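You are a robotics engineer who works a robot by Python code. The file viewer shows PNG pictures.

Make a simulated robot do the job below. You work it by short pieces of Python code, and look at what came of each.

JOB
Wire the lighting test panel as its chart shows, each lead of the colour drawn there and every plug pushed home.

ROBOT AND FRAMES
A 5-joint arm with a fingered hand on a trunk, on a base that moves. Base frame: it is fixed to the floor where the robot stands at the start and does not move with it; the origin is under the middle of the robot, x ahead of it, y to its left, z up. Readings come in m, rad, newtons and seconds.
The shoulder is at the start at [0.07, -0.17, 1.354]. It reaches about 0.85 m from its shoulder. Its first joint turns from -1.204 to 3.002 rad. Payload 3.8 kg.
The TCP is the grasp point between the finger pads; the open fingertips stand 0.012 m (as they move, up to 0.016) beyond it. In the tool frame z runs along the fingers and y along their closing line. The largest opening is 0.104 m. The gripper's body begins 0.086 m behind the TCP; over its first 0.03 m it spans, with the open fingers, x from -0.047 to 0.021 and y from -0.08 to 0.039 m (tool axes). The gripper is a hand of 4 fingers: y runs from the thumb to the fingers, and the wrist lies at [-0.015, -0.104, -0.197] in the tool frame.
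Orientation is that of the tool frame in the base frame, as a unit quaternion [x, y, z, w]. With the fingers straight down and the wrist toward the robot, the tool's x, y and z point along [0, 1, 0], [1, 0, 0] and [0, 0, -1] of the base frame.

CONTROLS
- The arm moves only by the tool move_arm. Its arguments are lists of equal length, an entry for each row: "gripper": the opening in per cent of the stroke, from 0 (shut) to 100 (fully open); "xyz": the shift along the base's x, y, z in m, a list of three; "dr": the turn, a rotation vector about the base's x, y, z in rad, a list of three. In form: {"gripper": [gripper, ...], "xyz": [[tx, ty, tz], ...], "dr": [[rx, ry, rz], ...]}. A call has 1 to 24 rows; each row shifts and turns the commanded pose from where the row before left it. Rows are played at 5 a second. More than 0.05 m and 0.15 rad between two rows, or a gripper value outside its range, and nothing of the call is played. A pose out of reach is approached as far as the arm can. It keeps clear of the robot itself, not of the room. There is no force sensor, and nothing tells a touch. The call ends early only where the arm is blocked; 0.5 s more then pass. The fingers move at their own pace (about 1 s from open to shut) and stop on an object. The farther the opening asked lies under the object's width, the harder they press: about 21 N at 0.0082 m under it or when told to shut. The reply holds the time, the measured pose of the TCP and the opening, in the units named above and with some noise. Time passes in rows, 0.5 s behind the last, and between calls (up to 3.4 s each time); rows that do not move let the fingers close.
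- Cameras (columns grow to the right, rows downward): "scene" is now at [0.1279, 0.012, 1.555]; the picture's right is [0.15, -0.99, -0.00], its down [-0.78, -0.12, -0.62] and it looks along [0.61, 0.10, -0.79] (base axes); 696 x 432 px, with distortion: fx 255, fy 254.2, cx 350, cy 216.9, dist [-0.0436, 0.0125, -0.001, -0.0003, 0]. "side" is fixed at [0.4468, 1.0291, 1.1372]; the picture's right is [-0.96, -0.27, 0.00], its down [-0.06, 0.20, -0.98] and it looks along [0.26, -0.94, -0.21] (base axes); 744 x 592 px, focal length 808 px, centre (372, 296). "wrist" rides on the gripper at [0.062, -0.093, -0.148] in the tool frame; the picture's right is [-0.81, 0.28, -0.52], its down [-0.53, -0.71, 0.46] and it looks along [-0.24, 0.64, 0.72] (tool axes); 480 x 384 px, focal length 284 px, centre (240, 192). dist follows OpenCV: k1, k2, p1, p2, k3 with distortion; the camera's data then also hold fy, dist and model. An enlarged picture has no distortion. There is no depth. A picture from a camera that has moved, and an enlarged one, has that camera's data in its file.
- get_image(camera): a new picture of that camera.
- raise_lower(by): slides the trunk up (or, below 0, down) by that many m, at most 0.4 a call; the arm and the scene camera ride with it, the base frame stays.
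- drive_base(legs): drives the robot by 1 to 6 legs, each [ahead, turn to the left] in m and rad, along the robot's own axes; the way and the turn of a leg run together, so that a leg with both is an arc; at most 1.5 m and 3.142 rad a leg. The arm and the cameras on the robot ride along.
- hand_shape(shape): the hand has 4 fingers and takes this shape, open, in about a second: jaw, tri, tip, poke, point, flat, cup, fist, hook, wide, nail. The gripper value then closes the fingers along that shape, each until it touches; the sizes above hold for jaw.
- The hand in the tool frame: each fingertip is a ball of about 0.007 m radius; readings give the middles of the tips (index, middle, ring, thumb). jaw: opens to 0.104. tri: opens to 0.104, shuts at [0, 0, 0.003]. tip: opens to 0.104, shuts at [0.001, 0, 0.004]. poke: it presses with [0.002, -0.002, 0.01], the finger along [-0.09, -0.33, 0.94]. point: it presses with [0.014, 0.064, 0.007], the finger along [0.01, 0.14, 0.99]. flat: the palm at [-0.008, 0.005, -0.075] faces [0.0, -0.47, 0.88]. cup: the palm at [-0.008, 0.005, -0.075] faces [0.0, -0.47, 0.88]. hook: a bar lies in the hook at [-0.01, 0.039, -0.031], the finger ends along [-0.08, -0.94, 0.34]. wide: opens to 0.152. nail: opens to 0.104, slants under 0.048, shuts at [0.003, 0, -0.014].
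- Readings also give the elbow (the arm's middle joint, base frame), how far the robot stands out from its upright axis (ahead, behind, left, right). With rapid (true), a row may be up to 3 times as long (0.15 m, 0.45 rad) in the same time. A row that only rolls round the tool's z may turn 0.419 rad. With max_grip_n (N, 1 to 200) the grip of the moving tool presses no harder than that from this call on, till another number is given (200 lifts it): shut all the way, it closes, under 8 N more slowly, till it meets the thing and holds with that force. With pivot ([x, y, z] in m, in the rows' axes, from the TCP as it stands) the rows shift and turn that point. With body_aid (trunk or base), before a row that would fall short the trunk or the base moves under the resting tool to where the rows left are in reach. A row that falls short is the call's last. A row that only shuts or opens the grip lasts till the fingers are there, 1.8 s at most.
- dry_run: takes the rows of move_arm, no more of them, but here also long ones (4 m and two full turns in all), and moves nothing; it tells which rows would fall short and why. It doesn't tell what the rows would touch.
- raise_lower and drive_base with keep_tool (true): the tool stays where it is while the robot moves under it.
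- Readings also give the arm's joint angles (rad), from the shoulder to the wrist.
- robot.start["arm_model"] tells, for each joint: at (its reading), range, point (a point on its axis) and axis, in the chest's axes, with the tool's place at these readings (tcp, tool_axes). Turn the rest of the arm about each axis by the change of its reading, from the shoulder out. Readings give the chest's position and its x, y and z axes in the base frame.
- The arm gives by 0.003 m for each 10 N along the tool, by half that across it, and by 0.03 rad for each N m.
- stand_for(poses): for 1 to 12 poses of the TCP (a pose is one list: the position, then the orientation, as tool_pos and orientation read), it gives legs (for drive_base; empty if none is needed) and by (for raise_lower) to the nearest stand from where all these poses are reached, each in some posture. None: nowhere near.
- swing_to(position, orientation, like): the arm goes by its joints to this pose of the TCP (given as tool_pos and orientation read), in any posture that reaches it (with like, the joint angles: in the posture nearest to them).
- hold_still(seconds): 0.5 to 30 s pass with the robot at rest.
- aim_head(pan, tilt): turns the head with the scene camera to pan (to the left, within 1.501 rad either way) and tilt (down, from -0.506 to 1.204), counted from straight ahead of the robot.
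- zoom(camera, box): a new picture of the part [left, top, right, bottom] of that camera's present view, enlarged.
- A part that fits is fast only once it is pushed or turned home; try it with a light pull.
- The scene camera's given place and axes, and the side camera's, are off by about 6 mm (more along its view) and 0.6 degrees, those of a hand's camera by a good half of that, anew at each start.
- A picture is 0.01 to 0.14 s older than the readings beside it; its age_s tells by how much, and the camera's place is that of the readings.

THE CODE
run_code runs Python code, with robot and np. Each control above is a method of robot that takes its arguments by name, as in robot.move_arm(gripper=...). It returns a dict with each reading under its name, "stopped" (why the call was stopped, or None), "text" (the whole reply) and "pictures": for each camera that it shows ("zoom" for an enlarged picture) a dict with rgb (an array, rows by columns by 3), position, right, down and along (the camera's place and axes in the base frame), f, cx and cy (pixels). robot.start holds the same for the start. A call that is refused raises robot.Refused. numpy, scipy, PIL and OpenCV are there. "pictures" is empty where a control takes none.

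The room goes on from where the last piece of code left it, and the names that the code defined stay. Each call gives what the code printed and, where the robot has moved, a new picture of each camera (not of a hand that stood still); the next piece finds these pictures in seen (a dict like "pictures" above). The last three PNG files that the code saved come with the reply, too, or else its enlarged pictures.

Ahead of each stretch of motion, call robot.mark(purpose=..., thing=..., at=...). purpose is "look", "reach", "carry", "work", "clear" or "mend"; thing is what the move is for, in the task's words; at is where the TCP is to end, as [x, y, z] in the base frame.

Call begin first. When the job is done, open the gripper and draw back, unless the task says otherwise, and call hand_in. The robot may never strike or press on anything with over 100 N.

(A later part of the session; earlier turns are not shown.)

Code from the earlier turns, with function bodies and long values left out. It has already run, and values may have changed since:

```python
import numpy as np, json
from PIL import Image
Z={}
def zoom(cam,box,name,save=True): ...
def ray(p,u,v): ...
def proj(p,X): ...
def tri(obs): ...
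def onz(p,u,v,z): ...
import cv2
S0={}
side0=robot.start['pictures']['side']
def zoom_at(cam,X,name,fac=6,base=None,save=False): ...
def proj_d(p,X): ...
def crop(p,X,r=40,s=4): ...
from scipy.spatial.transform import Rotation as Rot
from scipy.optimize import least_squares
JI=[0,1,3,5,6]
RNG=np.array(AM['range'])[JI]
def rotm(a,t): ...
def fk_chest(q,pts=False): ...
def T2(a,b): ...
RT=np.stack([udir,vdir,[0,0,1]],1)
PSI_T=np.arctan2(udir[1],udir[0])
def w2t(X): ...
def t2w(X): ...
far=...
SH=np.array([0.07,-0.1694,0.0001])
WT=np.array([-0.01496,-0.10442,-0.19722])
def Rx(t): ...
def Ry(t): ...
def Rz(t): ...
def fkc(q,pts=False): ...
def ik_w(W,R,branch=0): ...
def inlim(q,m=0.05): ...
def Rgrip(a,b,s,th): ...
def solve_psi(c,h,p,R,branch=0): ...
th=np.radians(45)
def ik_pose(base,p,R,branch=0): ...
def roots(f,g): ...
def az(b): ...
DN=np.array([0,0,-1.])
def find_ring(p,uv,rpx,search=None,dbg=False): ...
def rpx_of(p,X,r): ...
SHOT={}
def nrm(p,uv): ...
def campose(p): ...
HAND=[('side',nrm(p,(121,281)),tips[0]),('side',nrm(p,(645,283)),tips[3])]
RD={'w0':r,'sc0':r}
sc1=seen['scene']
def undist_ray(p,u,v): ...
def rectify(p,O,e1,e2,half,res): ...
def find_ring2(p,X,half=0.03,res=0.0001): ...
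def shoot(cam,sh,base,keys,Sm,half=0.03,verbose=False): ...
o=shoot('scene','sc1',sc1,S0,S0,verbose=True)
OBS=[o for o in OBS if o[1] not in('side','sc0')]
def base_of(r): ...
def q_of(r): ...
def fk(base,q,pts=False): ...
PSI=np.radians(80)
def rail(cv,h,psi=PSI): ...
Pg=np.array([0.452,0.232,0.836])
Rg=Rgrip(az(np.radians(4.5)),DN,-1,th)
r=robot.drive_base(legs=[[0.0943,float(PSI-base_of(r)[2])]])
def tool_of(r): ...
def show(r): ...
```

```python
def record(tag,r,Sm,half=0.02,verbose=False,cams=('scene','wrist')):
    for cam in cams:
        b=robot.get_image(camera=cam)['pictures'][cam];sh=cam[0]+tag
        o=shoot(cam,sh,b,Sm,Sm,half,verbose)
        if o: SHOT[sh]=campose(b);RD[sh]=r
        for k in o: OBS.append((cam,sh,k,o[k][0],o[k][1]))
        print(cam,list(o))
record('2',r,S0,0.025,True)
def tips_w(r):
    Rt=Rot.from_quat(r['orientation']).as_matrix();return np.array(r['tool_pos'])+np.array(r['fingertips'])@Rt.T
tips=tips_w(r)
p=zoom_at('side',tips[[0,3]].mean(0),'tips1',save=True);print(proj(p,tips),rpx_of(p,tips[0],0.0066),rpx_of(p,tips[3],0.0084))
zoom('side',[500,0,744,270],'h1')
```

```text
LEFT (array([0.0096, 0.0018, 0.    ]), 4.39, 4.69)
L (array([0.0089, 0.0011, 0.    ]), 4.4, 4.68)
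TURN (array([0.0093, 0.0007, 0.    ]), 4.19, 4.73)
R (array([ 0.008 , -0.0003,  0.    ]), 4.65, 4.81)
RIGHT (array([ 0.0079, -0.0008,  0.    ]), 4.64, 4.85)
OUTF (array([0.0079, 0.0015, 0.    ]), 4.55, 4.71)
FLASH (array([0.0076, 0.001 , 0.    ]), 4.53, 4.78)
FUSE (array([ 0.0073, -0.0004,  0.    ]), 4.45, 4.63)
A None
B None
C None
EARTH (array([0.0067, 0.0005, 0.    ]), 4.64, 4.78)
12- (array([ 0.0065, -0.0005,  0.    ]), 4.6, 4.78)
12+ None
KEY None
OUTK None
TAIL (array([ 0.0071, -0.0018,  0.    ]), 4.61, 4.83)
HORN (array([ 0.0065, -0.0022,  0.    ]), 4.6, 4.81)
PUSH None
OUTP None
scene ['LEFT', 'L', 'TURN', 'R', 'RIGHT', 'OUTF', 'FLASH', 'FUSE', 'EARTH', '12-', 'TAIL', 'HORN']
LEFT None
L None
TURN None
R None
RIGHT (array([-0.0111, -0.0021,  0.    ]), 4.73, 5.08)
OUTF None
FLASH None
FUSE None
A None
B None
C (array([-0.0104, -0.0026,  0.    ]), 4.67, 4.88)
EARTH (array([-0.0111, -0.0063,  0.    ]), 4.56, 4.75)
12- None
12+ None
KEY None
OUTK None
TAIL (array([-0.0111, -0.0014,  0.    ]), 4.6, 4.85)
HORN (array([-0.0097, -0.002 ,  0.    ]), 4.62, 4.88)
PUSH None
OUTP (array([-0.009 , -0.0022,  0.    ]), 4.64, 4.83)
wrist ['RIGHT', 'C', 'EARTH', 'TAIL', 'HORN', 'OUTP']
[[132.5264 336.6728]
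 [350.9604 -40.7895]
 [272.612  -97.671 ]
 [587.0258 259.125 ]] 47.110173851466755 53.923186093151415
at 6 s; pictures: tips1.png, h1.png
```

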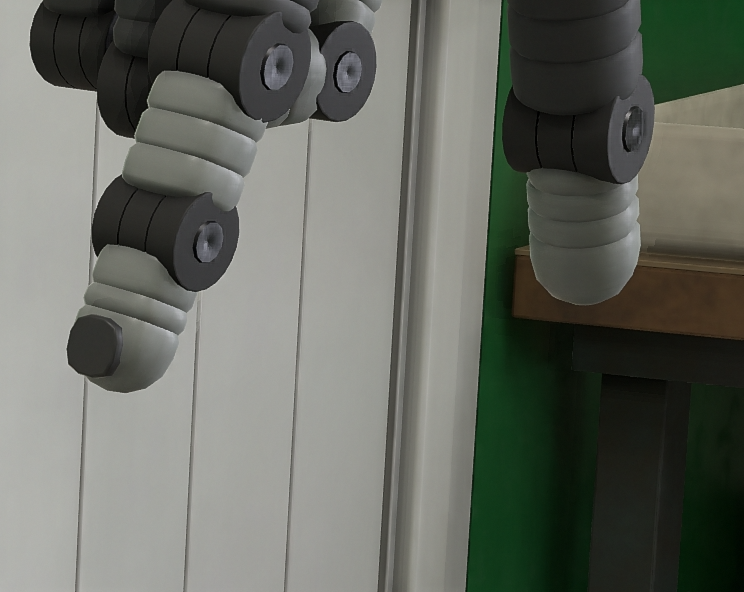

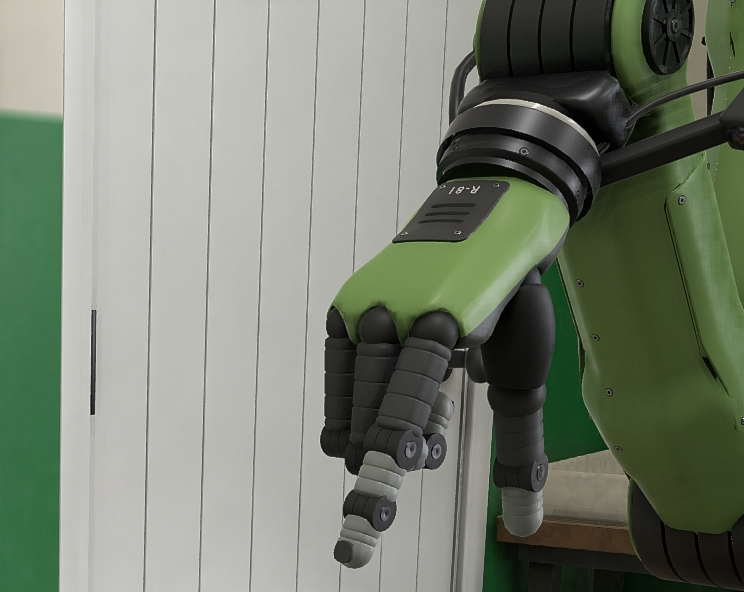

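```python
HAND+=[('side',nrm(p,(127,345)),tips[0]),('side',nrm(p,(585,251)),tips[3])]
KEYS=list(S0)
CAMS=['side','scene','wrist']
def corr(pose,m,n=None):
    c,R=pose
    c2=c+R@m[:3];R2=R@Rot.from_rotvec(m[3:]).as_matrix()
    if n is not None: c2=c2+n[:3];R2=Rot.from_rotvec(n[3:]).as_matrix()@R2
    return c2,R2
CAL={'M':{c:np.zeros(6) for c in CAMS},'S':{k:S0[k].copy() for k in KEYS},'N':{}}
def bundle(verbose=True):
    shots=[s for s in SHOT if s!='side' and any(o[1]==s for o in OBS)]
    grp={}
    for o in OBS: grp.setdefault((o[0],o[1]),[]).append(o)
    G=[(c,s,np.array([KEYS.index(o[2]) for o in l]),np.array([o[3] for o in l]),np.array([o[4] for o in l])) for (c,s),l in grp.items()]
    sig={'side':2.0,'scene':0.5,'wrist':0.8}
    def unpack(x):
        M={c:x[6*i:6*i+6] for i,c in enumerate(CAMS)};S=x[18:78].reshape(20,3)
        N={s:x[78+6*i:84+6*i] for i,s in enumerate(shots)};return M,S,N
    def res(x,split=False):
        M,S,N=unpack(x);out=[];parts={}
        for c,s,idx,xy,f in G:
            C,R=corr(SHOT[s],M[c],N.get(s));d=(S[idx]-C)@R
            e=(d[:,:2]/d[:,2:]-xy)*f[:,None];out.append(e.ravel()/sig[c]);parts[s]=np.sqrt((e**2).mean())
        C,R=corr(SHOT['side'],M['side'])
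        for _,xy,X in HAND:
            d=(X-C)@R;e=(d[:2]/d[2]-xy)*d[2];out.append(e/0.0008)
            if split: print('hand',(e*1e3).round(1))
        for c,k in (('side',1),('scene',1),('wrist',0.6)): out.append(M[c]/(k*np.array([.004,.004,.007,.007,.007,.007])))
        out.append((S[:,2]-S[:,2].mean())/0.00005)
        for s in shots: out.append(N[s]/np.array([.0005,.0005,.0005,.0012,.0012,.0012]))
        if split: print({k:round(v,2) for k,v in parts.items()})
        return np.concatenate(out)
    x0=np.concatenate([CAL['M'][c] for c in CAMS]+[CAL['S'][k] for k in KEYS]+[CAL['N'].get(s,np.zeros(6)) for s in shots])
    so=least_squares(res,x0,x_scale=0.001,loss='soft_l1',f_scale=2.0)
    M,S,N=unpack(so.x);CAL['M']={c:M[c].copy() for c in M};CAL['S']={k:S[i].copy() for i,k in enumerate(KEYS)};CAL['N']={s:N[s].copy() for s in N}
    if verbose:
        res(so.x,True);sd=np.sqrt(np.diag(np.linalg.inv(so.jac.T@so.jac)))
        for i,c in enumerate(CAMS): print(c,(M[c]*1e3).round(1),'+-',(sd[6*i:6*i+6]*1e3).round(1))
        for s in N: print(s,(N[s]*1e3).round(1))
        print('sd socket',(sd[18:21]*1e3).round(2))
bundle()
for k in KEYS: print(k,w2t(CAL['S'][k]))
```

```text
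hand [-1.2 -0.2]
hand [0.5 0.6]
hand [ 0.3 -1.2]
hand [0.2 0.4]
{'w0': np.float64(0.09), 'sc1': np.float64(0.05), 'side': np.float64(0.32), 'sc0': np.float64(0.13), 's2': np.float64(0.12), 'w2': np.float64(0.1)}
side [ 3.4 -3.4 -0.7 -3.7 -4.6  5.9] +- [1.6 1.1 3.4 1.1 1.6 1.1]
scene [-2.8  2.5  0.5 -9.8  1.4  0.7] +- [1.3 1.6 1.4 1.8 2.1 1.6]
wrist [ 1.4 -1.3  1.5  2.9 -0.2 -0.3] +- [1.1 1.3 0.8 2.5 2.1 1.8]
sc0 [-0.1 -0.1 -0.1 -0.4  0.4  0.3]
w0 [-0.1  0.1  0.1  0.3 -0.   0.3]
sc1 [ 0.1 -0.2  0.  -0.4 -0.3 -0.6]
s2 [-0.1  0.1  0.   0.3  0.3  0.2]
w2 [ 0.2  0.  -0.  -0.  -0.3 -0.1]
sd socket [1.62 2.24 0.78]
LEFT [0.2123 0.7519 0.8549]
L [0.2126 0.6716 0.8549]
TURN [0.2126 0.6213 0.8549]
R [0.2124 0.571  0.8549]
RIGHT [0.2125 0.4907 0.8549]
OUTF [0.125  0.7517 0.8549]
FLASH [0.1251 0.7014 0.8549]
FUSE [0.1253 0.6211 0.8549]
A [0.1253 0.5708 0.8549]
B [0.1252 0.5206 0.8549]
C [0.1253 0.4704 0.8549]
EARTH [0.0377 0.7585 0.8549]
12- [0.0378 0.6912 0.8549]
12+ [0.0378 0.641  0.8549]
KEY [0.038  0.5706 0.8549]
OUTK [0.0382 0.5203 0.8549]
TAIL [0.2126 0.4004 0.8549]
HORN [0.1254 0.3901 0.8549]
PUSH [0.0381 0.4451 0.8549]
OUTP [0.038  0.395  0.8549]
at 6 s; pictures: none, as the robot has not moved
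```

```python
from scipy.ndimage import map_coordinates, gaussian_filter
def fixcam(p,cam,n=None):
    """picture with the corrected camera pose, in the TABLE frame"""
    C,R=corr(campose(p),CAL['M'][cam],n);q=dict(p);R=RT.T@R
    q.update(position=w2t(C),right=R[:,0],down=R[:,1],along=R[:,2],cam=cam);return q
def ST(k): return w2t(CAL['S'][k])
DIM=dict(pin=0.014,body=0.026,taper=0.006,tail=0.006,r=0.0065,rp=0.002,rt=0.0033)
def plug_pts(C,F,a,D=None):
    """silhouette samples: F = centre of the body's front face, a = pin direction. returns X, outward dirs, kind, t"""
    D=D or DIM;X=[];N=[];K=[];T=[]
    def side(t,r,sl,kind):
        A=F-a*t;w=A-C;wa=w@a;wp=w-wa*a;d=np.linalg.norm(wp);e=wp/d;g=np.cross(a,e)
        c=(-r-sl*wa)/d   # sl = dr/dt, t running back from the face
        ok=abs(c)<0.95;c=np.clip(c,-.95,.95)
        for sg in(1,-1):
            n=c*e+sg*np.sqrt(1-c*c)*g;X.append(A+r*n);nn=n+sl*a;N.append(nn/np.linalg.norm(nn));K.append(kind if ok else -1);T.append(t)
    for t in np.linspace(0.0015,D['body']-0.001,14): side(t,D['r'],0,0)
    sl=(D['rt']-D['r'])/D['taper']
    for f in(0.25,0.5,0.75): side(D['body']+f*D['taper'],D['r']+sl*f*D['taper'],sl,1)
    for f in(0.2,0.45,0.7): side(D['body']+D['taper']+f*D['tail'],D['rt']-0.0005*f,0,2)
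    w=F-C;wa=w@a;wp=w-wa*a;e=wp/np.linalg.norm(wp);g=np.cross(a,e);tanv=wa/np.linalg.norm(wp)
    hid=max(0,(D['r']-D['rp']*0.0)*abs(tanv))
    for t in np.linspace(0.002,D['pin']-0.002,8): side(-t,D['rp'],0,3 if t>hid+0.0008 else -1)
    sg=1 if wa<0 else -1   # which half of the rim is the outline
    for ph in(-1.1,-0.85,-0.6,0.6,0.85,1.1):
        n=sg*np.cos(ph)*e+np.sin(ph)*g;Xp=F+(D['r']-0.0003)*n;tg=np.cross(a,n);nn=np.cross(tg,Xp-C);nn/=np.linalg.norm(nn)
        if nn@a<0: nn=-nn
        X.append(Xp);N.append(nn);K.append(4);T.append(0)
    for ph in(-0.5,0,0.5):
        n=sg*np.cos(ph)*e+np.sin(ph)*g;Xp=F+a*D['pin']+0.0013*n;tg=np.cross(a,n);nn=np.cross(tg,Xp-C);nn/=np.linalg.norm(nn)
        if nn@a<0: nn=-nn
        X.append(Xp);N.append(nn);K.append(5 if D['pin']>hid+0.001 else -1);T.append(-D['pin'])
    return np.array(X),np.array(N),np.array(K),np.array(T)
def member(rgb,col):
    im=rgb.astype(np.float32);R,G,B=im[...,0],im[...,1],im[...,2];s=R+G+B+25
    if col=='green': m=(G-np.maximum(R,B))/s/0.22
    elif col=='red': m=((R-np.maximum(G,B))/s-0.08)/0.35
    elif col=='blue': m=(B-np.maximum(R,G))/s/0.25
    elif col=='yellow': m=((np.minimum(R,G)-B)/s-0.1)/0.2
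    elif col=='purple': m=(np.minimum(R,B)-G)/s/0.14
    else: m=(95-np.maximum(np.maximum(R,G),B))/45
    return np.clip(m,0,1)
def seg_dist(C,X,A,B):
    """distance of the sight line C-X from the segment A-B, where the segment is nearer than X"""
    d=X-C;L=np.linalg.norm(d,axis=1);d=d/L[:,None];best=np.full(len(X),9.)
    for f in np.linspace(0,1,8):
        P=A+(B-A)*f-C;s=d@P;e=np.linalg.norm(P-s[:,None]*d,axis=1);best=np.minimum(best,np.where(s<L+0.002,e,9))
    return best
def edges(p,col,F,a,rng,D=None,occ=(),kinds=(0,1,2,3,4,5)):
    C=p['position'];X,N,K,T=plug_pts(C,F,a,D);uv=proj_d(p,X);n2=proj_d(p,X+N*1e-4)-uv;sc=np.linalg.norm(n2,axis=1)/1e-4;n2/=np.linalg.norm(n2,axis=1)[:,None]
    key='_m'+col
    if key not in p: p[key]=member(p['rgb'],col);p['_g']=p['rgb'].astype(np.float32)
    H,W=p['rgb'].shape[:2];ok=np.isin(K,kinds)&(uv[:,0]>4)&(uv[:,0]<W-4)&(uv[:,1]>4)&(uv[:,1]<H-4)
    for A,B,r in occ: ok&=seg_dist(C,X,A,B)>r
    out=[]
    for i in np.where(ok)[0]:
        rg=rng if K[i] not in(3,) else min(rng,0.0016)
        R=max(rg*sc[i],2.0);s=np.arange(-R-4,R+4.01,0.5);tg=np.array([-n2[i,1],n2[i,0]])
        pts=(uv[i]+s[:,None]*n2[i])[None]+np.array([-1,0,1])[:,None,None]*tg*max(0.5,0.0003*sc[i])-0.5
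        cc=[pts[...,1],pts[...,0]]
        sg=max(1.2,0.00015*sc[i]*2)
        col3=np.stack([map_coordinates(p['_g'][...,c],cc,order=1,mode='nearest').mean(0) for c in range(3)],1)
        gm=np.linalg.norm(np.gradient(gaussian_filter(col3,(sg,0),mode='nearest'),axis=0),axis=1)
        if K[i] in(3,5): g=gm/8;thr=0.12
        else:
            m=map_coordinates(p[key],cc,order=1,mode='nearest').mean(0);g=-np.gradient(gaussian_filter(m,sg,mode='nearest'));thr=0.012
            if rng<0.0013 and col!='black': g=np.where(gaussian_filter(g,2)>0.3*max(g.max(),1e-6),gm/gm.max()*g.max(),0)
        gw=g*np.exp(-0.5*(s/R)**2)*(np.abs(s)<=R);j=int(np.argmax(gw))
        if g[j]<thr or j in(0,len(s)-1) or g[j]<g[j-1] or g[j]<g[j+1]: continue
        den=g[j-1]-2*g[j]+g[j+1];ds=0.5*(g[j-1]-g[j+1])/den if den<0 else 0
        out.append((i,uv[i]+(s[j]+0.5*ds)*n2[i],n2[i],sc[i],K[i]))
    return out
def perp(a):
    e=np.cross(a,[0.3,0.5,0.81]) ;e/=np.linalg.norm(e);return e,np.cross(a,e)
def fit_plug(pics,col,F,a,prior=None,rngs=(0.004,0.003,0.002,0.0012,0.0008,0.0008),occ=(),freeD=(),kinds=(0,1,2,3,4,5),verbose=True):
    F=np.array(F,float);a=np.array(a,float);a/=np.linalg.norm(a);D=dict(DIM);F0=F.copy();a0=a.copy()
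    for it,rng in enumerate(rngs):
        kk=[k for k in kinds if k not in(3,5)] if rng>0.0025 else kinds
        E=[edges(p,col,F,a,rng,D,occ,kk) for p in pics];e1,e2=perp(a);fd=freeD if it>=2 else ()
        def un(x):
            b=a+e1*x[3]/0.03+e2*x[4]/0.03;D2=dict(D)
            for j,k in enumerate(fd): D2[k]=D[k]+x[5+j]
            return F+x[:3],b/np.linalg.norm(b),D2
        def res(x,sp=False):
            F2,a2,D2=un(x);o=[]
            for p,Ee in zip(pics,E):
                if not Ee: o.append(np.zeros(0));continue
                X=plug_pts(p['position'],F2,a2,D2)[0];uv=proj_d(p,X[[e[0] for e in Ee]])
                o.append(np.array([(uv[j]-e[1])@e[2]/e[3]/max(0.00012,0.35/e[3])*(0.5 if e[4] in(1,2) else 1) for j,e in enumerate(Ee)]))
            if sp: return o
            o.append((F2-F0)/0.02);o.append((a2-a0)/0.5)
            if prior: o.append(prior(F2,a2))
            return np.concatenate(o)
        so=least_squares(res,np.zeros(5+len(fd)),x_scale=0.001,loss='cauchy' if rng<0.0025 else 'soft_l1',f_scale=max(1.5,rng/0.0008))
        o=res(so.x,True);F,a,D=un(so.x)
    sd=np.sqrt(np.diag(np.linalg.pinv(so.jac.T@so.jac)))
    if verbose: print('fit F',F,'a',a,'n',[len(e) for e in E],'inl',[int((np.abs(x)<2).sum()) for x in o],'sd mm',(sd[:3]*1e3).round(2),'deg',np.degrees(sd[3:5]/0.03).round(1),{k:round(D[k]*1e3,2) for k in freeD})
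    return F,a,E
def overlay(p,F,a,E=None,half=0.04,size=440,extra=()):
    c=proj_d(p,F-a*0.012);R=rpx_of(p,F,half);s=size/(2*R)
    M=np.array([[s,0,-(c[0]-R-0.5)*s-0.5],[0,s,-(c[1]-R-0.5)*s-0.5]]);im=cv2.warpAffine(p['rgb'],M,(size,size),flags=cv2.INTER_CUBIC)
    T=lambda uv:tuple(int(round(v*16)) for v in ((uv-(c-R))*s-0.5))
    X,N,K,_=plug_pts(p['position'],F,a)
    for uv,k in zip(proj_d(p,X),K):
        if k>=0: cv2.circle(im,T(uv),18,(255,0,255),-1,cv2.LINE_AA,4)
    for e in (E or []): cv2.circle(im,T(e[1]),12,(255,255,255),-1,cv2.LINE_AA,4)
    for Y in extra: cv2.drawMarker(im,tuple(v//16 for v in T(proj_d(p,Y))),(0,255,255),cv2.MARKER_CROSS,9,1)
    return im
def save(name,ims,cols=None):
    cols=cols or len(ims);ims=list(ims)
    while len(ims)%cols: ims.append(np.zeros_like(ims[0]))
    Image.fromarray(np.vstack([np.hstack(ims[i:i+cols]) for i in range(0,len(ims),cols)])).save(name+'.png')
pa=fixcam(Z['b1'],'scene',CAL['N']['sc0']);pb=fixcam(Z['b3'],'side');ims=[]
for col,A,B in (('blue',((98,351),(150,277)),((585,360),(349,308))),('green',((230,286),(273,212)),((364,250),(142,209))),('red',((461,405),(497,323)),((613,114),(406,83)))):
    X1,e=tri([(pa,*A[0]),(pb,*B[0])]);X2,e2=tri([(pa,*A[1]),(pb,*B[1])]);a=(X1-X2)/np.linalg.norm(X1-X2);print(X1,X2,np.linalg.norm(X1-X2),e,e2)
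    F,a,E=fit_plug([pa,pb],col,X1-a*0.014,a,freeD=('pin','body','r','rp','rt','taper'))
    ims+=[overlay(pa,F,a,E[0]),overlay(pb,F,a,E[1])]
save('o',ims[0::2]+ims[1::2],3)
```

```text
[0.0207 0.2392 0.8263] [0.0721 0.2404 0.8264] 0.05140958854546441 [np.float64(0.0004592571289406264), np.float64(0.0004592571289406016)] [np.float64(0.0004698558534583496), np.float64(0.00046985585345848155)]
fit F [0.0335 0.2402 0.8262] a [-1.     -0.0053 -0.0064] n [44, 57] inl [41, 56] sd mm [0.08 0.06 0.03] deg [0.1 0.2] {'pin': np.float64(12.99), 'body': np.float64(26.27), 'r': np.float64(6.37), 'rp': np.float64(1.91), 'rt': np.float64(4.06), 'taper': np.float64(3.67)}
[0.0906 0.202  0.8262] [0.1429 0.2059 0.8259] 0.05245145438111303 [np.float64(0.00022647809176086858), np.float64(0.0002264780917608557)] [np.float64(0.0002967983327770233), np.float64(0.00029679833277711405)]
fit F [0.1034 0.2037 0.8262] a [-0.9978 -0.0661  0.0083] n [47, 59] inl [46, 53] sd mm [0.08 0.05 0.03] deg [0.1 0.2] {'pin': np.float64(12.15), 'body': np.float64(26.43), 'r': np.float64(6.21), 'rp': np.float64(1.71), 'rt': np.float64(3.81), 'taper': np.float64(4.19)}
[0.0978 0.0707 0.8265] [0.1497 0.0749 0.8258] 0.052003925298127834 [np.float64(0.0006379966898630581), np.float64(0.0006379966898629863)] [np.float64(0.0004513745921390415), np.float64(0.00045137459213910895)]
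fit F [0.1105 0.072  0.8264] a [-0.9968 -0.0797  0.0025] n [47, 60] inl [42, 58] sd mm [0.07 0.05 0.03] deg [0.1 0.2] {'pin': np.float64(13.01), 'body': np.float64(25.86), 'r': np.float64(6.39), 'rp': np.float64(1.69), 'rt': np.float64(3.92), 'taper': np.float64(4.46)}
at 6 s; pictures: o.png
```

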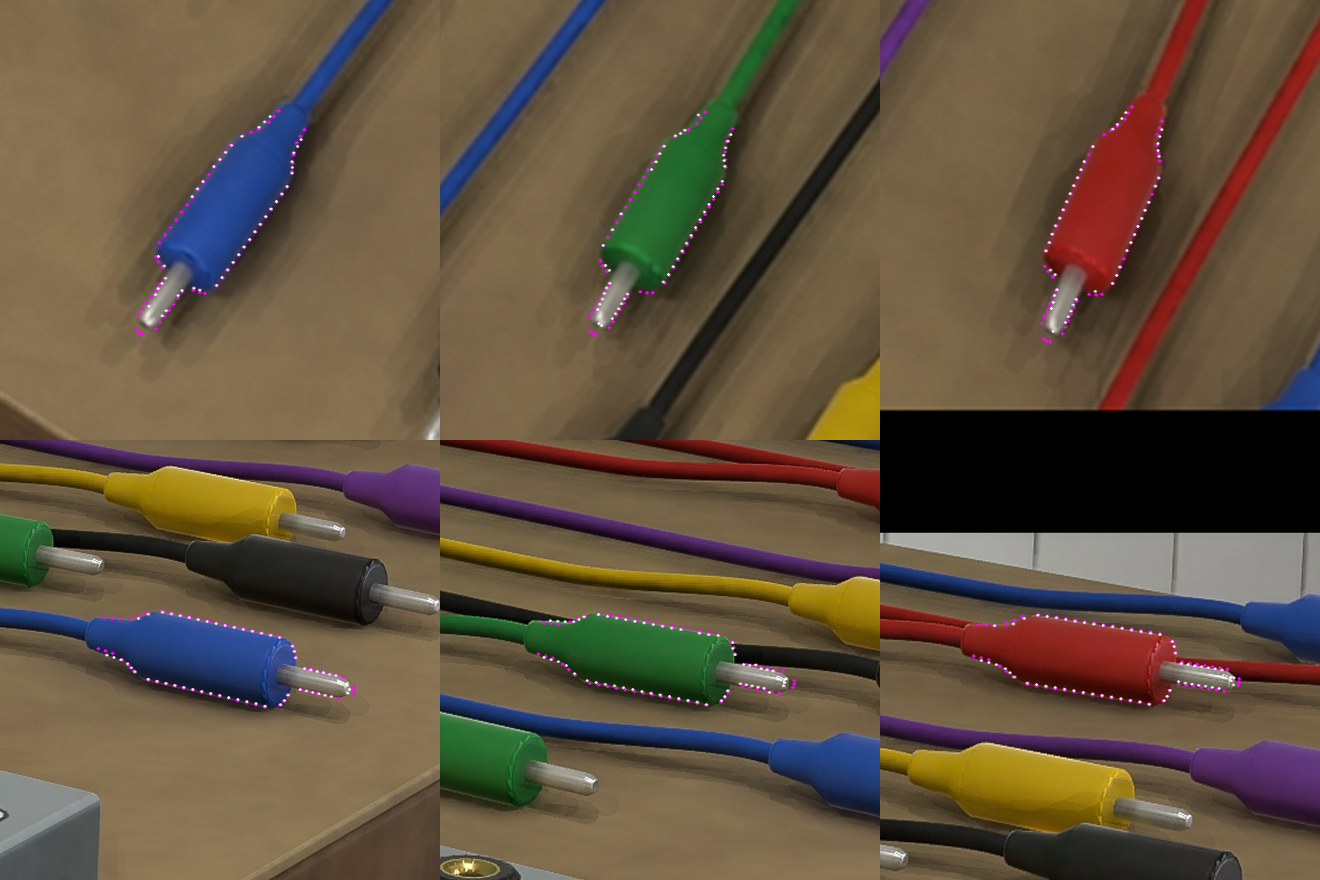

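```python
DIM.update(pin=0.013,body=0.026,taper=0.0042,tail=0.008,r=0.0064,rp=0.0019,rt=0.0037)
ZT=0.8198;ZP=ZT+0.0065
def snap(cam,Xt,fac=None,base=None,n=None):
    """enlarged picture round a table-frame point, with corrected camera"""
    if base is None: base=side0 if cam=='side' else robot.get_image(camera=cam)['pictures'][cam]
    fb=fixcam(base,cam,n);W,H={'scene':(696,432),'wrist':(480,384),'side':(744,592)}[cam]
    fac=fac or {'scene':6,'side':6,'wrist':3}[cam];u,v=proj_d(fb,Xt);w,h=W/fac,H/fac
    l=min(max(u-w/2,0),W-w);t=min(max(v-h/2,0),H-h)
    return fixcam(robot.zoom(camera=cam,box=[float(l),float(t),float(l+w),float(t+h)])['pictures']['zoom'],cam,n)
COL={'yel1':'yellow','yel2':'yellow','grn1':'green','grn2':'green','blu1':'blue','blu2':'blue','blk':'black','pur':'purple','red1':'red','red2':'red'}
pb2=fixcam(Z['b2'],'scene',CAL['N']['sc0']);FAR={};ims=[]
flat=lambda F,a:np.array([(F[2]-ZP)/0.0003,a[2]/0.01])
for k,(A,B) in far.items():
    A=onz(pb2,*A,ZP);B=onz(pb2,*B,ZP);a=(A-B)/np.linalg.norm(A-B);F=B+a*0.038
    pc=snap('scene',F,n=CAL['N']['s2'])
    print(k,end=' ');F,a,E=fit_plug([pb2,pc] if k not in('blu2','red2') else [pb2],COL[k],F,a,prior=flat,kinds=(0,1,2,4),rngs=(0.003,0.002,0.0012,0.0008));FAR[k]=(F,a)
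    ims.append(overlay(pb2,F,a,size=260));ims.append(overlay(pc,F,a,size=260))
save('o',ims[0:10:2]+ims[1:10:2]+ims[10::2]+ims[11::2],5)
```

```text
yel1 fit F [0.4605 0.3078 0.8262] a [ 0.999  -0.0443  0.0109] n [46, 42] inl [46, 42] sd mm [0.3  0.11 0.27] deg [0.6 0.5] {}
grn1 fit F [0.4565 0.2736 0.8261] a [ 1.     -0.0007 -0.002 ] n [35, 38] inl [35, 38] sd mm [0.32 0.1  0.31] deg [0.4 0.4] {}
blu1 fit F [0.3901 0.2426 0.8262] a [1.     0.0056 0.0008] n [44, 44] inl [44, 44] sd mm [0.27 0.08 0.28] deg [0.4 0.4] {}
grn2 fit F [0.4597 0.2287 0.8255] a [0.9976 0.0695 0.003 ] n [38, 39] inl [38, 39] sd mm [0.55 0.12 0.57] deg [0.4 0.4] {}
blk fit F [0.399  0.186  0.8264] a [ 1.      0.0002 -0.0002] n [27, 34] inl [23, 32] sd mm [0.28 0.08 0.28] deg [0.4 0.4] {}
yel2 fit F [0.4342 0.1546 0.8261] a [0.9999 0.005  0.0107] n [43, 36] inl [43, 36] sd mm [0.3  0.07 0.3 ] deg [0.5 0.6] {}
pur fit F [0.3971 0.1215 0.8262] a [ 1.      0.0031 -0.0004] n [40, 31] inl [40, 31] sd mm [0.27 0.06 0.28] deg [0.3 0.4] {}
red1 fit F [0.4677 0.1    0.8243] a [0.9969 0.0786 0.0014] n [43, 40] inl [43, 40] sd mm [0.46 0.06 0.48] deg [0.3 0.5] {}
red2 fit F [0.3923 0.0562 0.8263] a [ 1.      0.0015 -0.0018] n [42] inl [42] sd mm [0.32 0.07 0.3 ] deg [0.4 0.5] {}
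blu2 fit F [0.434  0.0283 0.8263] a [1.     0.0071 0.0003] n [41] inl [41] sd mm [0.33 0.07 0.3 ] deg [0.3 0.5] {}
at 6 s; pictures: o.png
```

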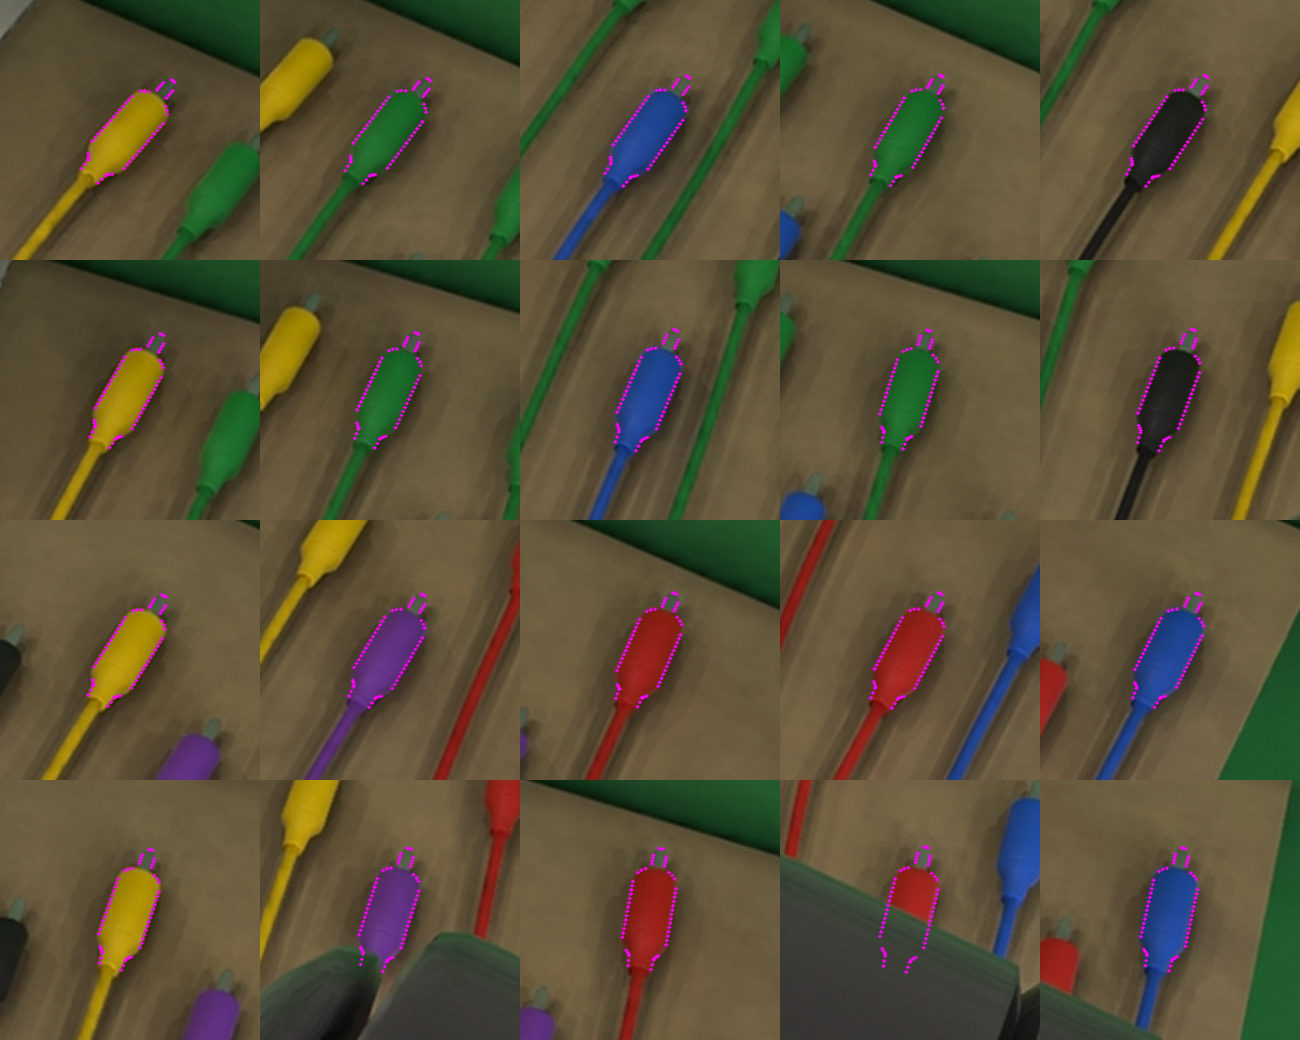

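```python
for k,(F,a) in FAR.items():
    d=F-pb2['position'];F=pb2['position']+d*(ZP-pb2['position'][2])/d[2];a=np.array([a[0],a[1],0]);FAR[k]=(F,a/np.linalg.norm(a))
GT=np.array([0.0006,-0.0008,0.0028])   # pinch point in the tool frame
def hand_caps(w=0.013):
    f=(w-0.013)/0.091
    def mix(a,b): return np.array(a)*(1-f)+np.array(b)*f
    it=mix([.001,.0135,.003],[.001,.058,.003]);idp=mix([.003,.022,-.010],[.003,.052,-.011]);ip=mix([.006,.031,-.032],[.006,.043,-.034]);im=np.array([.012,.028,-.078])
    tt=mix([0,-.015,.002],[0,-.06,.002]);ti=mix([0,-.022,-.016],[0,-.056,-.017]);tm=mix([0,-.028,-.047],[0,-.046,-.048]);tc=np.array([0,-.035,-.094])
    A=np.array
    return [('index',it,idp,.007),('index',idp,ip,.009),('index',ip,im,.010),('thumb',tt,ti,.0088),('thumb',ti,tm,.011),('thumb',tm,tc,.017),
     ('mid',A([-.01,-.004,-.045]),A([-.01,.007,-.028]),.008),('mid',A([-.01,.007,-.028]),A([-.011,.036,-.029]),.009),('mid',A([-.011,.036,-.029]),A([-.011,.032,-.08]),.009),
     ('ring',A([-.026,-.007,-.052]),A([-.026,.005,-.037]),.008),('ring',A([-.026,.005,-.037]),A([-.03,.033,-.037]),.009),('ring',A([-.03,.033,-.037]),A([-.034,.028,-.08]),.009),
     ('palm',A([-.033,.022,-.084]),A([-.028,-.05,-.12]),.015),('palm',A([.009,.022,-.084]),A([0,-.05,-.12]),.015),
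     ('wrist',A([-.015,-.068,-.148]),WT,.042),('cam',A([.064,-.1,-.155]),A([.066,-.108,-.165]),.022),('cam',A([.064,-.1,-.155]),A([.01,-.08,-.15]),.008)]
def robot_pts(base,q,w=0.013):
    p,R,E,W=fk(base,q,True);P=[];Rr=[];Nm=[]
    S=np.array([base[0],base[1],base[3]])+Rz(base[2])@SH
    caps=[(n,p+R@a,p+R@b,r) for n,a,b,r in hand_caps(w)]+[('fore',W,E,.055),('upper',E,S,.06)]
    for n,a,b,r in caps:
        m=max(2,int(np.linalg.norm(b-a)/(0.7*r))+1)
        for f in np.linspace(0,1,m): P.append(a+(b-a)*f);Rr.append(r);Nm.append(n)
    return np.array(P),np.array(Rr),Nm
def sd_box(P,lo,hi):
    c=(np.array(lo)+hi)/2;h=(np.array(hi)-lo)/2;d=np.abs(P-c)-h
    return np.linalg.norm(np.maximum(d,0),axis=1)+np.minimum(d.max(1),0)
def sd_cyl(P,c,r,z0,z1):
    d=np.stack([np.linalg.norm(P[:,:2]-c[:2],axis=1)-r,np.abs(P[:,2]-(z0+z1)/2)-(z1-z0)/2],1)
    return np.linalg.norm(np.maximum(d,0),axis=1)+np.minimum(d.max(1),0)
ZS=0.8549;ZPN=0.84
PLUGGED={}
CH0=np.array([0.285,0,0.83]);CH1=np.array([0.447,0,1.088]);ce=(CH1-CH0)/np.linalg.norm(CH1-CH0);cn=np.array([ce[2],0,-ce[0]])
THINGS={'lampL':((0.2475,0.752),0.017,0.867),'lampR':((0.2475,0.491),0.017,0.867),'lampT':((0.2475,0.4),0.017,0.867),'can':((0.162,0.727),0.014,0.866),'horn':((0.163,0.39),0.02,0.86),'key':((0.073,0.546),0.015,0.858),'button':((0.073,0.42),0.014,0.858)}
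def clearance(base,q,w=0.013,skip=()):
    P,Rr,Nm=robot_pts(base,q,w);D={}
    D['table']=sd_box(P,[-0.003,-0.003,0.79],[0.51,0.81,ZT]);D['panel']=sd_box(P,[0.01,0.35,ZT],[0.285,0.79,ZPN]);D['wall']=0.512-P[:,0]
    Q=np.stack([(P-CH0)@ce,P[:,1],(P-CH0)@cn],1);D['chart']=sd_box(Q,[0,0.352,0],[0.305,0.795,0.012])
    for k,(c,r,z) in THINGS.items(): D[k]=sd_cyl(P,np.array(c),r,ZPN,z)
    D['battery']=sd_box(P,[0.06,0.625,ZPN],[0.085,0.71,0.858]);D['fuses']=sd_box(P,[0.15,0.455,ZPN],[0.172,0.59,0.858]);D['turnsw']=sd_box(P,[0.236,0.595,ZPN],[0.26,0.647,0.858])
    for k in KEYS:
        if k in skip: continue
        D[k]=sd_cyl(P,ST(k),0.0075,ZPN,ZS+(0.04 if k in PLUGGED else 0))
    o=[]
    for k,d in D.items():
        d=d-Rr;i=int(np.argmin(d));o.append((round(float(d[i]),4),k,Nm[i]))
    return sorted(o)
def solve(base,task,qi,wq=1e-3):
    f=lambda q:np.concatenate([task(*fk(base,q)),wq*(q-qi)])
    so=least_squares(f,np.clip(qi,RNG[:,0]+0.021,RNG[:,1]-0.021),bounds=(RNG[:,0]+0.02,RNG[:,1]-0.02));return so.x
def task_table(G,a,th=np.radians(45),s=-1):
    def t(p,R):
        at=R.T@a
        return np.concatenate([(p+R@GT-G)/0.0001,[at[1]/0.03,R[2,1]/0.015,(np.arctan2(at[2],s*at[0])-th)/0.05]])
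    return t
def task_plug(F,a,Ft,at):
    return lambda p,R:np.concatenate([(p+R@Ft-F)/0.0001,(R@at-a)/0.002])
def rows_of(base,Q,grip,step=0.04,ang=0.12,ease=True,nmin=1):
    """Q: dense joint path. rows spread along it, gently started and ended"""
    Q=np.array(Q);PR=[fk(base,q) for q in Q]
    ds=[max(np.linalg.norm(PR[i+1][0]-PR[i][0])/step,np.linalg.norm(Rot.from_matrix(PR[i+1][1]@PR[i][1].T).as_rotvec())/ang,np.abs(Q[i+1]-Q[i]).max()/0.16,1e-9) for i in range(len(Q)-1)]
    s=np.concatenate([[0],np.cumsum(ds)]);L=s[-1]
    n=max(nmin,int(np.ceil(L+(1.5 if ease and L>1.5 else 0))));wts=np.ones(n)
    if ease and n>=4: wts[0]=wts[-1]=0.45;wts[1]=wts[-2]=0.8
    t=np.concatenate([[0],np.cumsum(wts)])/wts.sum()*L
    Qs=np.stack([np.interp(t,s,Q[:,j]) for j in range(5)],1);PR=[fk(base,q) for q in Qs]
    xyz=[(RT@(PR[i+1][0]-PR[i][0])).tolist() for i in range(n)];dr=[(RT@Rot.from_matrix(PR[i+1][1]@PR[i][1].T).as_rotvec()).tolist() for i in range(n)]
    g=np.interp(np.arange(1,n+1),[0,max(1,0.6*n)],grip).tolist() if np.ndim(grip) else [float(grip)]*n
    return dict(gripper=g,xyz=xyz,dr=dr),Qs
def jline(qa,qb,n=30): return [qa+(qb-qa)*f for f in np.linspace(0,1,n)]
def smooth(way,n=80):
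    """rounded joint path by way of the given points"""
    from scipy.interpolate import PchipInterpolator
    way=np.array(way);d=np.concatenate([[0],np.cumsum(np.linalg.norm(np.diff(way,axis=0),axis=1)**0.7+1e-6)])
    return PchipInterpolator(d,way)(np.linspace(0,d[-1],n))
def check(base,Qs,w=0.013,skip=(),n=3):
    best={}
    for i,q in enumerate(Qs):
        for d,k,nm in clearance(base,q,w,skip)[:4]:
            if k not in best or d<best[k][0]: best[k]=(d,k,nm,i)
    return sorted(best.values())[:n]
base=base_of(r);qn=q_of(r)
F,a=FAR['grn2'];G=F-a*0.016+[0,0,0.0022]
qg=solve(base,task_table(G,a),np.array([-0.36,0.97,0.9,0.17,0.18]));p,R=fk(base,qg);print(qg,p,R.T@a,R[:,1],clearance(base,qg,0.024)[:3])
qp=solve(base,task_table(G+[0,0,0.025],a),qg);p,R=fk(base,qp);print(qp,p,R.T@a,R[:,1])
qv=solve(base,task_table(G+[-0.04,0,0.09],a),qg)
rw,Qs=rows_of(base,smooth([qn,qv,qp]),(100,23));print(len(Qs),check(base,Qs,0.05))
for q in Qs: print(fk(base,q)[0],fk(base,q,True)[2])
print(robot.dry_run(**{k:v[:24] for k,v in rw.items()})['text'])
```

```text
[-0.43    0.9898  0.91    0.1893  0.2672] [0.4414 0.228  0.831 ] [-0.7463 -0.008   0.6655] [-0.0775  0.997  -0.0031] [(0.001, 'table', 'thumb'), (0.0588, 'wall', 'thumb'), (0.0961, 'chart', 'mid')]
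[-0.5479  1.0956  1.0083  0.1678  0.4364] [0.4416 0.2281 0.8561] [-0.7843 -0.0127  0.6202] [-0.0821  0.9966 -0.0075]
23 [(-0.0157, 'horn', 'index', 9), (-0.0142, 'panel', 'index', 10), (-0.0087, 'table', 'thumb', 11)]
[-0.0889  0.4236  1.0321] [-0.1188  0.1315  1.0157]
[-0.0763  0.4259  1.0195] [-0.1069  0.1198  1.0152]
[-0.0538  0.428   0.9971] [-0.0859  0.0992  1.0162]
[-0.0251  0.4274  0.9694] [-0.06    0.0743  1.0209]
[0.0041 0.4234 0.9426] [-0.0345  0.0509  1.0294]
[0.0338 0.4159 0.9172] [-0.0094  0.0293  1.0413]
[0.0641 0.4052 0.8937] [0.0151 0.01   1.0565]
[0.0951 0.3915 0.8727] [ 0.0391 -0.0065  1.0747]
[0.1266 0.3751 0.8548] [ 0.0623 -0.02    1.0954]
[0.1588 0.3564 0.8407] [ 0.0848 -0.0299  1.1185]
[0.1916 0.336  0.8311] [ 0.1063 -0.0359  1.1433]
[0.2244 0.315  0.8268] [ 0.1262 -0.0377  1.169 ]
[0.2567 0.2944 0.8281] [ 0.1443 -0.0353  1.1948]
[0.2882 0.2753 0.8352] [ 0.1604 -0.0289  1.2201]
[0.3187 0.2584 0.8481] [ 0.1745 -0.0188  1.2443]
[0.3479 0.2445 0.8668] [ 0.1864 -0.0054  1.267 ]
[0.3757 0.2343 0.891 ] [0.1961 0.0108 1.2878]
[0.4019 0.2283 0.9203] [0.2033 0.0287 1.3061]
[0.4166 0.2296 0.9139] [0.1982 0.0171 1.291 ]
[0.4294 0.2299 0.9026] [0.1907 0.0057 1.2705]
[0.439  0.2293 0.8859] [ 0.1801 -0.003   1.2447]
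[0.4423 0.2284 0.868 ] [ 0.1692 -0.0068  1.2208]
[0.4416 0.2281 0.8561] [ 0.1621 -0.0073  1.2064]
every row is in reach
fingertips at the last pose, as now bent (base frame): [[0.854, -0.056, 0.853], [0.811, -0.107, 0.898], [0.818, -0.112, 0.914], [0.814, -0.168, 0.855]]
at 6 s; pictures: scene, wrist, side
```

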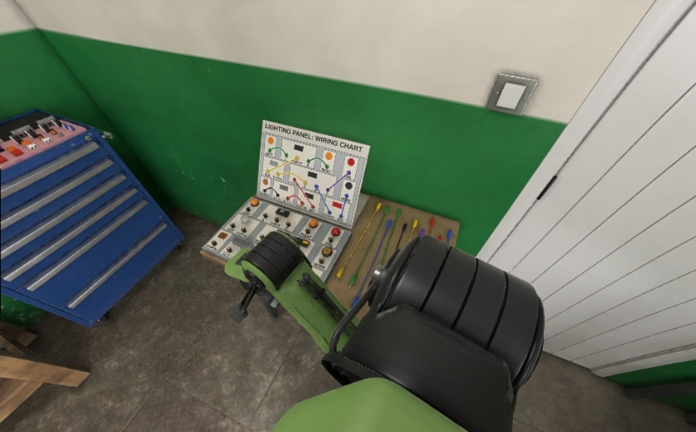

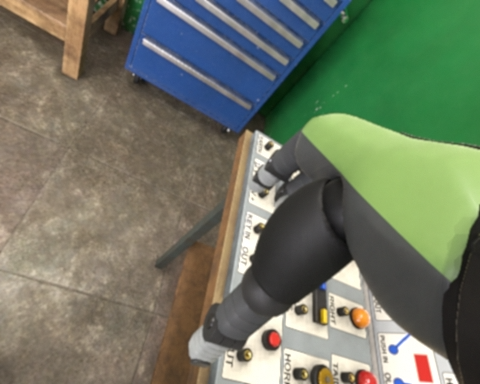

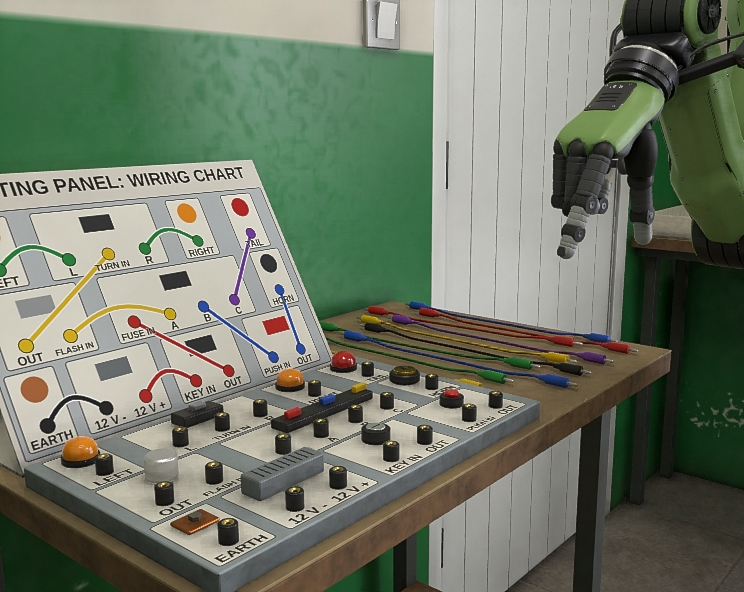

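```python
def inhand(s,th,depth=0.016):
    at=np.array([s*np.cos(th),0,np.sin(th)]);return GT+at*depth,at
def bdir(R): return np.degrees(np.arctan2(R[1,2],R[0,2]))
def try_ins(base,F,s,th,skip=()):
    Ft,at=inhand(s,th);qi=np.array([0,0.5,1.4,-0.6,1.6 if s<0 else -0.5])
    q=solve(base,task_plug(F,DN,Ft,at),qi);p,R=fk(base,q);e=np.linalg.norm(R@at-DN)+np.linalg.norm(p+R@Ft-F)*10
    if e>0.01: return 'no'
    return f"b{bdir(R):.0f} q{q.round(1)} {clearance(base,q,skip=skip)[0]}"
for h in (1.25,1.30,1.354):
    for dv in (0.4,0.5,0.6):
        b=rail(0.672-dv,h);print('h',h,'dv',dv)
        print('   L  ',try_ins(b,ST('L'),-1,np.radians(47),('L',)))
        print('   hng',try_ins(b,np.array([-0.012,0.672,0.765]),1,np.radians(50)))
        print('   low',try_ins(b,np.array([-0.008,0.672,0.60]),1,np.radians(50)))
        print('   LEF',try_ins(b,ST('LEFT'),1,np.radians(50),('LEFT',)))
        print('   12-',try_ins(b,ST('12-'),-1,np.radians(47),('12-',)))
```

```text
h 1.25 dv 0.4
   L   b100 q[-0.3  0.9  2.  -1.   2.1] (0.0121, 'turnsw', 'ring')
   hng b31 q[-0.3 -0.   2.1 -0.9 -1. ] (-0.0037, 'table', 'thumb')
   low b31 q[-0.2 -0.   1.4 -0.3 -1. ] (-0.0019, 'table', 'fore')
   LEF b4 q[ 0.2  0.4  1.8 -1.2 -0.4] (0.0117, 'lampL', 'thumb')
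   12- b118 q[-0.3  0.4  2.2 -1.   1.4] (0.0093, 'battery', 'index')
h 1.25 dv 0.5
   L   b97 q[ 0.1  0.6  1.7 -1.   1.7] (0.0121, 'turnsw', 'ring')
   hng b32 q[ 0.  -0.   1.8 -0.9 -1. ] (-0.0038, 'table', 'thumb')
   low b31 q[ 0.1 -0.   1.1 -0.3 -1. ] (-0.0022, 'table', 'fore')
   LEF b8 q[ 0.5  0.3  1.4 -1.  -0.6] (0.011, 'lampL', 'thumb')
   12- b117 q[ 0.   0.2  1.9 -1.1  1.3] (0.0092, 'battery', 'index')
h 1.25 dv 0.6
   L   b100 q[ 0.4  0.4  1.3 -0.9  1.5] (0.0121, 'turnsw', 'ring')
   hng b32 q[ 0.3 -0.   1.4 -0.8 -1. ] (-0.0038, 'table', 'thumb')
   low no
   LEF b12 q[ 0.9  0.3  0.7 -0.7 -0.7] (0.0101, 'lampL', 'thumb')
   12- b118 q[ 0.3  0.2  1.5 -1.   1.2] (0.0093, 'battery', 'index')
h 1.3 dv 0.4
   L   b105 q[-0.3  0.8  1.9 -0.7  2. ] (0.0121, 'turnsw', 'ring')
   hng b31 q[-0.3 -0.   1.9 -0.7 -1. ] (-0.0037, 'table', 'thumb')
   low b31 q[-0.1 -0.   1.1 -0.1 -1. ] (-0.0019, 'table', 'fore')
   LEF b7 q[ 0.1  0.4  1.7 -1.  -0.4] (0.0111, 'lampL', 'thumb')
   12- b120 q[-0.3  0.3  2.1 -0.8  1.4] (0.0095, 'battery', 'index')
h 1.3 dv 0.5
   L   b100 q[ 0.1  0.5  1.6 -0.8  1.7] (0.0121, 'turnsw', 'ring')
   hng b31 q[ 0.  -0.   1.6 -0.7 -1. ] (-0.0038, 'table', 'thumb')
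   low b31 q[ 0.2 -0.   0.7  0.  -1. ] (-0.0021, 'table', 'fore')
   LEF b9 q[ 0.5  0.3  1.2 -0.8 -0.6] (0.0106, 'lampL', 'thumb')
   12- b118 q[ 0.   0.2  1.8 -0.9  1.3] (0.0093, 'battery', 'index')
h 1.3 dv 0.6
   L   b102 q[ 0.4  0.4  1.1 -0.7  1.5] (0.0121, 'turnsw', 'ring')
   hng b31 q[ 0.3 -0.   1.2 -0.6 -1. ] (-0.0038, 'table', 'thumb')
   low no
   LEF no
   12- b118 q[ 0.3  0.2  1.4 -0.8  1.2] (0.0093, 'battery', 'index')
h 1.354 dv 0.4
   L   b108 q[-0.3  0.7  1.7 -0.5  1.8] (0.0121, 'turnsw', 'ring')
   hng b31 q[-0.3 -0.   1.7 -0.5 -1. ] (-0.0037, 'table', 'thumb')
   low b31 q[ 0.1 -0.   0.6  0.2 -1. ] (-0.002, 'table', 'fore')
   LEF b10 q[ 0.1  0.4  1.5 -0.8 -0.5] (0.0105, 'lampL', 'thumb')
   12- b121 q[-0.3  0.3  1.9 -0.7  1.3] (0.0096, 'battery', 'index')
h 1.354 dv 0.5
   L   b103 q[ 0.1  0.5  1.4 -0.6  1.6] (0.0121, 'turnsw', 'ring')
   hng b31 q[ 0.  -0.   1.4 -0.5 -1. ] (-0.0037, 'table', 'thumb')
   low no
   LEF b11 q[ 0.5  0.3  1.  -0.6 -0.6] (0.0103, 'lampL', 'thumb')
   12- b119 q[ 0.   0.2  1.6 -0.7  1.2] (0.0094, 'battery', 'index')
h 1.354 dv 0.6
   L   b104 q[ 0.5  0.4  0.9 -0.5  1.4] (0.0121, 'turnsw', 'ring')
   hng b31 q[ 0.4 -0.   0.9 -0.4 -1. ] (-0.0037, 'table', 'thumb')
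   low no
   LEF no
   12- b119 q[ 0.3  0.1  1.2 -0.6  1.2] (0.0094, 'battery', 'index')
at 6 s; pictures: none, as the robot has not moved
```

```python
from scipy.interpolate import PchipInterpolator, CubicSpline
from scipy.special import comb
def bez(ctrl,n=40):
    ctrl=np.array(ctrl,float);m=len(ctrl)-1;t=np.linspace(0,1,400)[:,None]
    P=sum(comb(m,i)*t**i*(1-t)**(m-i)*ctrl[i] for i in range(m+1))
    s=np.concatenate([[0],np.cumsum(np.linalg.norm(np.diff(P,axis=0),axis=1))]);u=np.linspace(0,s[-1],n)
    return np.stack([np.interp(u,s,P[:,j]) for j in range(3)],1)
def cpath(base,qa,qb,mid,n=40,f0=0.0,f1=1.0,pt=None):
    """pinch point along a Bezier curve; the two spare freedoms blend from start to end"""
    pt=GT if pt is None else pt
    pa,Ra=fk(base,qa);pb,Rb=fk(base,qb);P=bez([pa+Ra@pt,*mid,pb+Rb@pt],n);rv=Rot.from_matrix(Rb@Ra.T).as_rotvec();Q=[qa]
    for i in range(1,n-1):
        f=np.clip((i/(n-1)-f0)/(f1-f0),0,1);f=f*f*(3-2*f)*0.5+0.5*f;Rr=Rot.from_rotvec(rv*f).as_matrix()@Ra
        t=lambda p,R:np.concatenate([(p+R@pt-P[i])/0.0002,Rot.from_matrix(R@Rr.T).as_rotvec()/0.1])
        Q.append(solve(base,t,Q[-1],wq=0.3))
    return np.array(Q+[qb])
def advance(b,d,t):
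    ch=d*np.sinc(t/2/np.pi);return np.array([b[0]+ch*np.cos(b[2]+t/2),b[1]+ch*np.sin(b[2]+t/2),b[2]+t,b[3]])
TH1=np.radians(47)
for d in (-0.02,-0.025,-0.03,-0.035):
    b=advance(base,d,0);qg=solve(b,task_table(G,a,TH1),qg);p,R=fk(b,qg);at=R.T@a;print(d,qg,np.degrees(np.arctan2(at[2],-at[0])),at[1],R[2,1])
```

```text
-0.02 [-0.3584  0.9588  0.8979  0.152   0.1848] 44.40860279140608 -0.0064901294602531185 -0.0023758342957545205
-0.025 [-0.3398  0.9508  0.8933  0.1436  0.165 ] 45.01651878514988 -0.0050145862901746305 -0.001801065460698167
-0.03 [-0.3208  0.9426  0.8881  0.1357  0.145 ] 45.613647149447324 -0.0035470550615709705 -0.0012444984838212519
-0.035 [-0.3016  0.9344  0.8821  0.1285  0.1248] 46.199352439004265 -0.0020779710015399622 -0.0007093058723332468
at 6 s; pictures: none, as the robot has not moved
```

```python
def play(rw,**kw):
    global r
    n=len(rw['gripper'])
    for i in range(0,n,24):
        r=robot.move_arm(**{k:v[i:i+24] for k,v in rw.items()},**kw)
        if r['stopped'] or 'short' in r['text']: print('!!',r['text']);break
    return r
robot.mark(purpose='reach',thing='green lead, first plug',at=t2w(G).round(3).tolist())
r=robot.drive_base(legs=[[-0.04,0]]);show(r)
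base=base_of(r);qn=q_of(r)
qg=solve(base,task_table(G,a,TH1),qg);p,R=fk(base,qg);at=R.T@a;print(qg,np.degrees(np.arctan2(at[2],-at[0])),at[1],R[2,1])
qp=solve(base,task_table(G+[0,0,0.025],a,TH1),qg)
Q=cpath(base,qn,qp,[[0.1,0.3,1.03],G+[-0.06,0,0.12]])
rw,Qs=rows_of(base,Q,(100,23),step=0.045,ang=0.135);print(len(Qs),check(base,Qs,0.05))
d=robot.dry_run(**{k:v[:24] for k,v in rw.items()});print(d['text'])
if 'every row' in d['text'] and check(base,Qs,0.05)[0][0]>0.015:
    play(rw);show(r);print('target',qp,fk(base,qp)[0]);print(r['fingertips'])
```

```text
t 7.0 stop None base [-0.3125  0.0108  1.4169  1.3538] q [ 0.026  0.009  2.496 -1.876  0.005] 
 fk [-0.0955  0.3836  1.0316] read [-0.0945  0.3816  1.0314] d(mm) [ 1.1 -2.  -0.2] drot [ 0.0034  0.0003 -0.0006] w 0.104
[-0.2802  0.9262  0.8744  0.1213  0.103 ] 46.86502867518716 -0.00035612435996078913 -0.00011772349982223625
28 [(0.026, 'table', 'thumb', 27), (0.058, 'wall', 'thumb', 27), (0.0597, 'chart', 'mid', 20)]
every row is in reach
fingertips at the last pose, as now bent (base frame): [[0.829, -0.04, 0.884], [0.786, -0.085, 0.933], [0.792, -0.089, 0.95], [0.786, -0.149, 0.894]]
t 13.4 stop None base [-0.3121  0.0128  1.4167  1.3544] q [-0.394  1.019  1.011  0.054  0.246] 
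 fk [0.4399 0.2308 0.8565] read [0.441  0.2302 0.8547] d(mm) [ 1.  -0.6 -1.8] drot [-0.0021  0.0007 -0.0006] w 0.0227
target [-0.3895  1.0177  0.9995  0.0643  0.2459] [0.4413 0.228  0.8559]
[[0.0, 0.0194, 0.0038], [-0.0097, -0.0047, -0.0469], [-0.0257, -0.0074, -0.0542], [0.0002, -0.0205, 0.0035]]
at 13 s; pictures: scene, wrist, side
```

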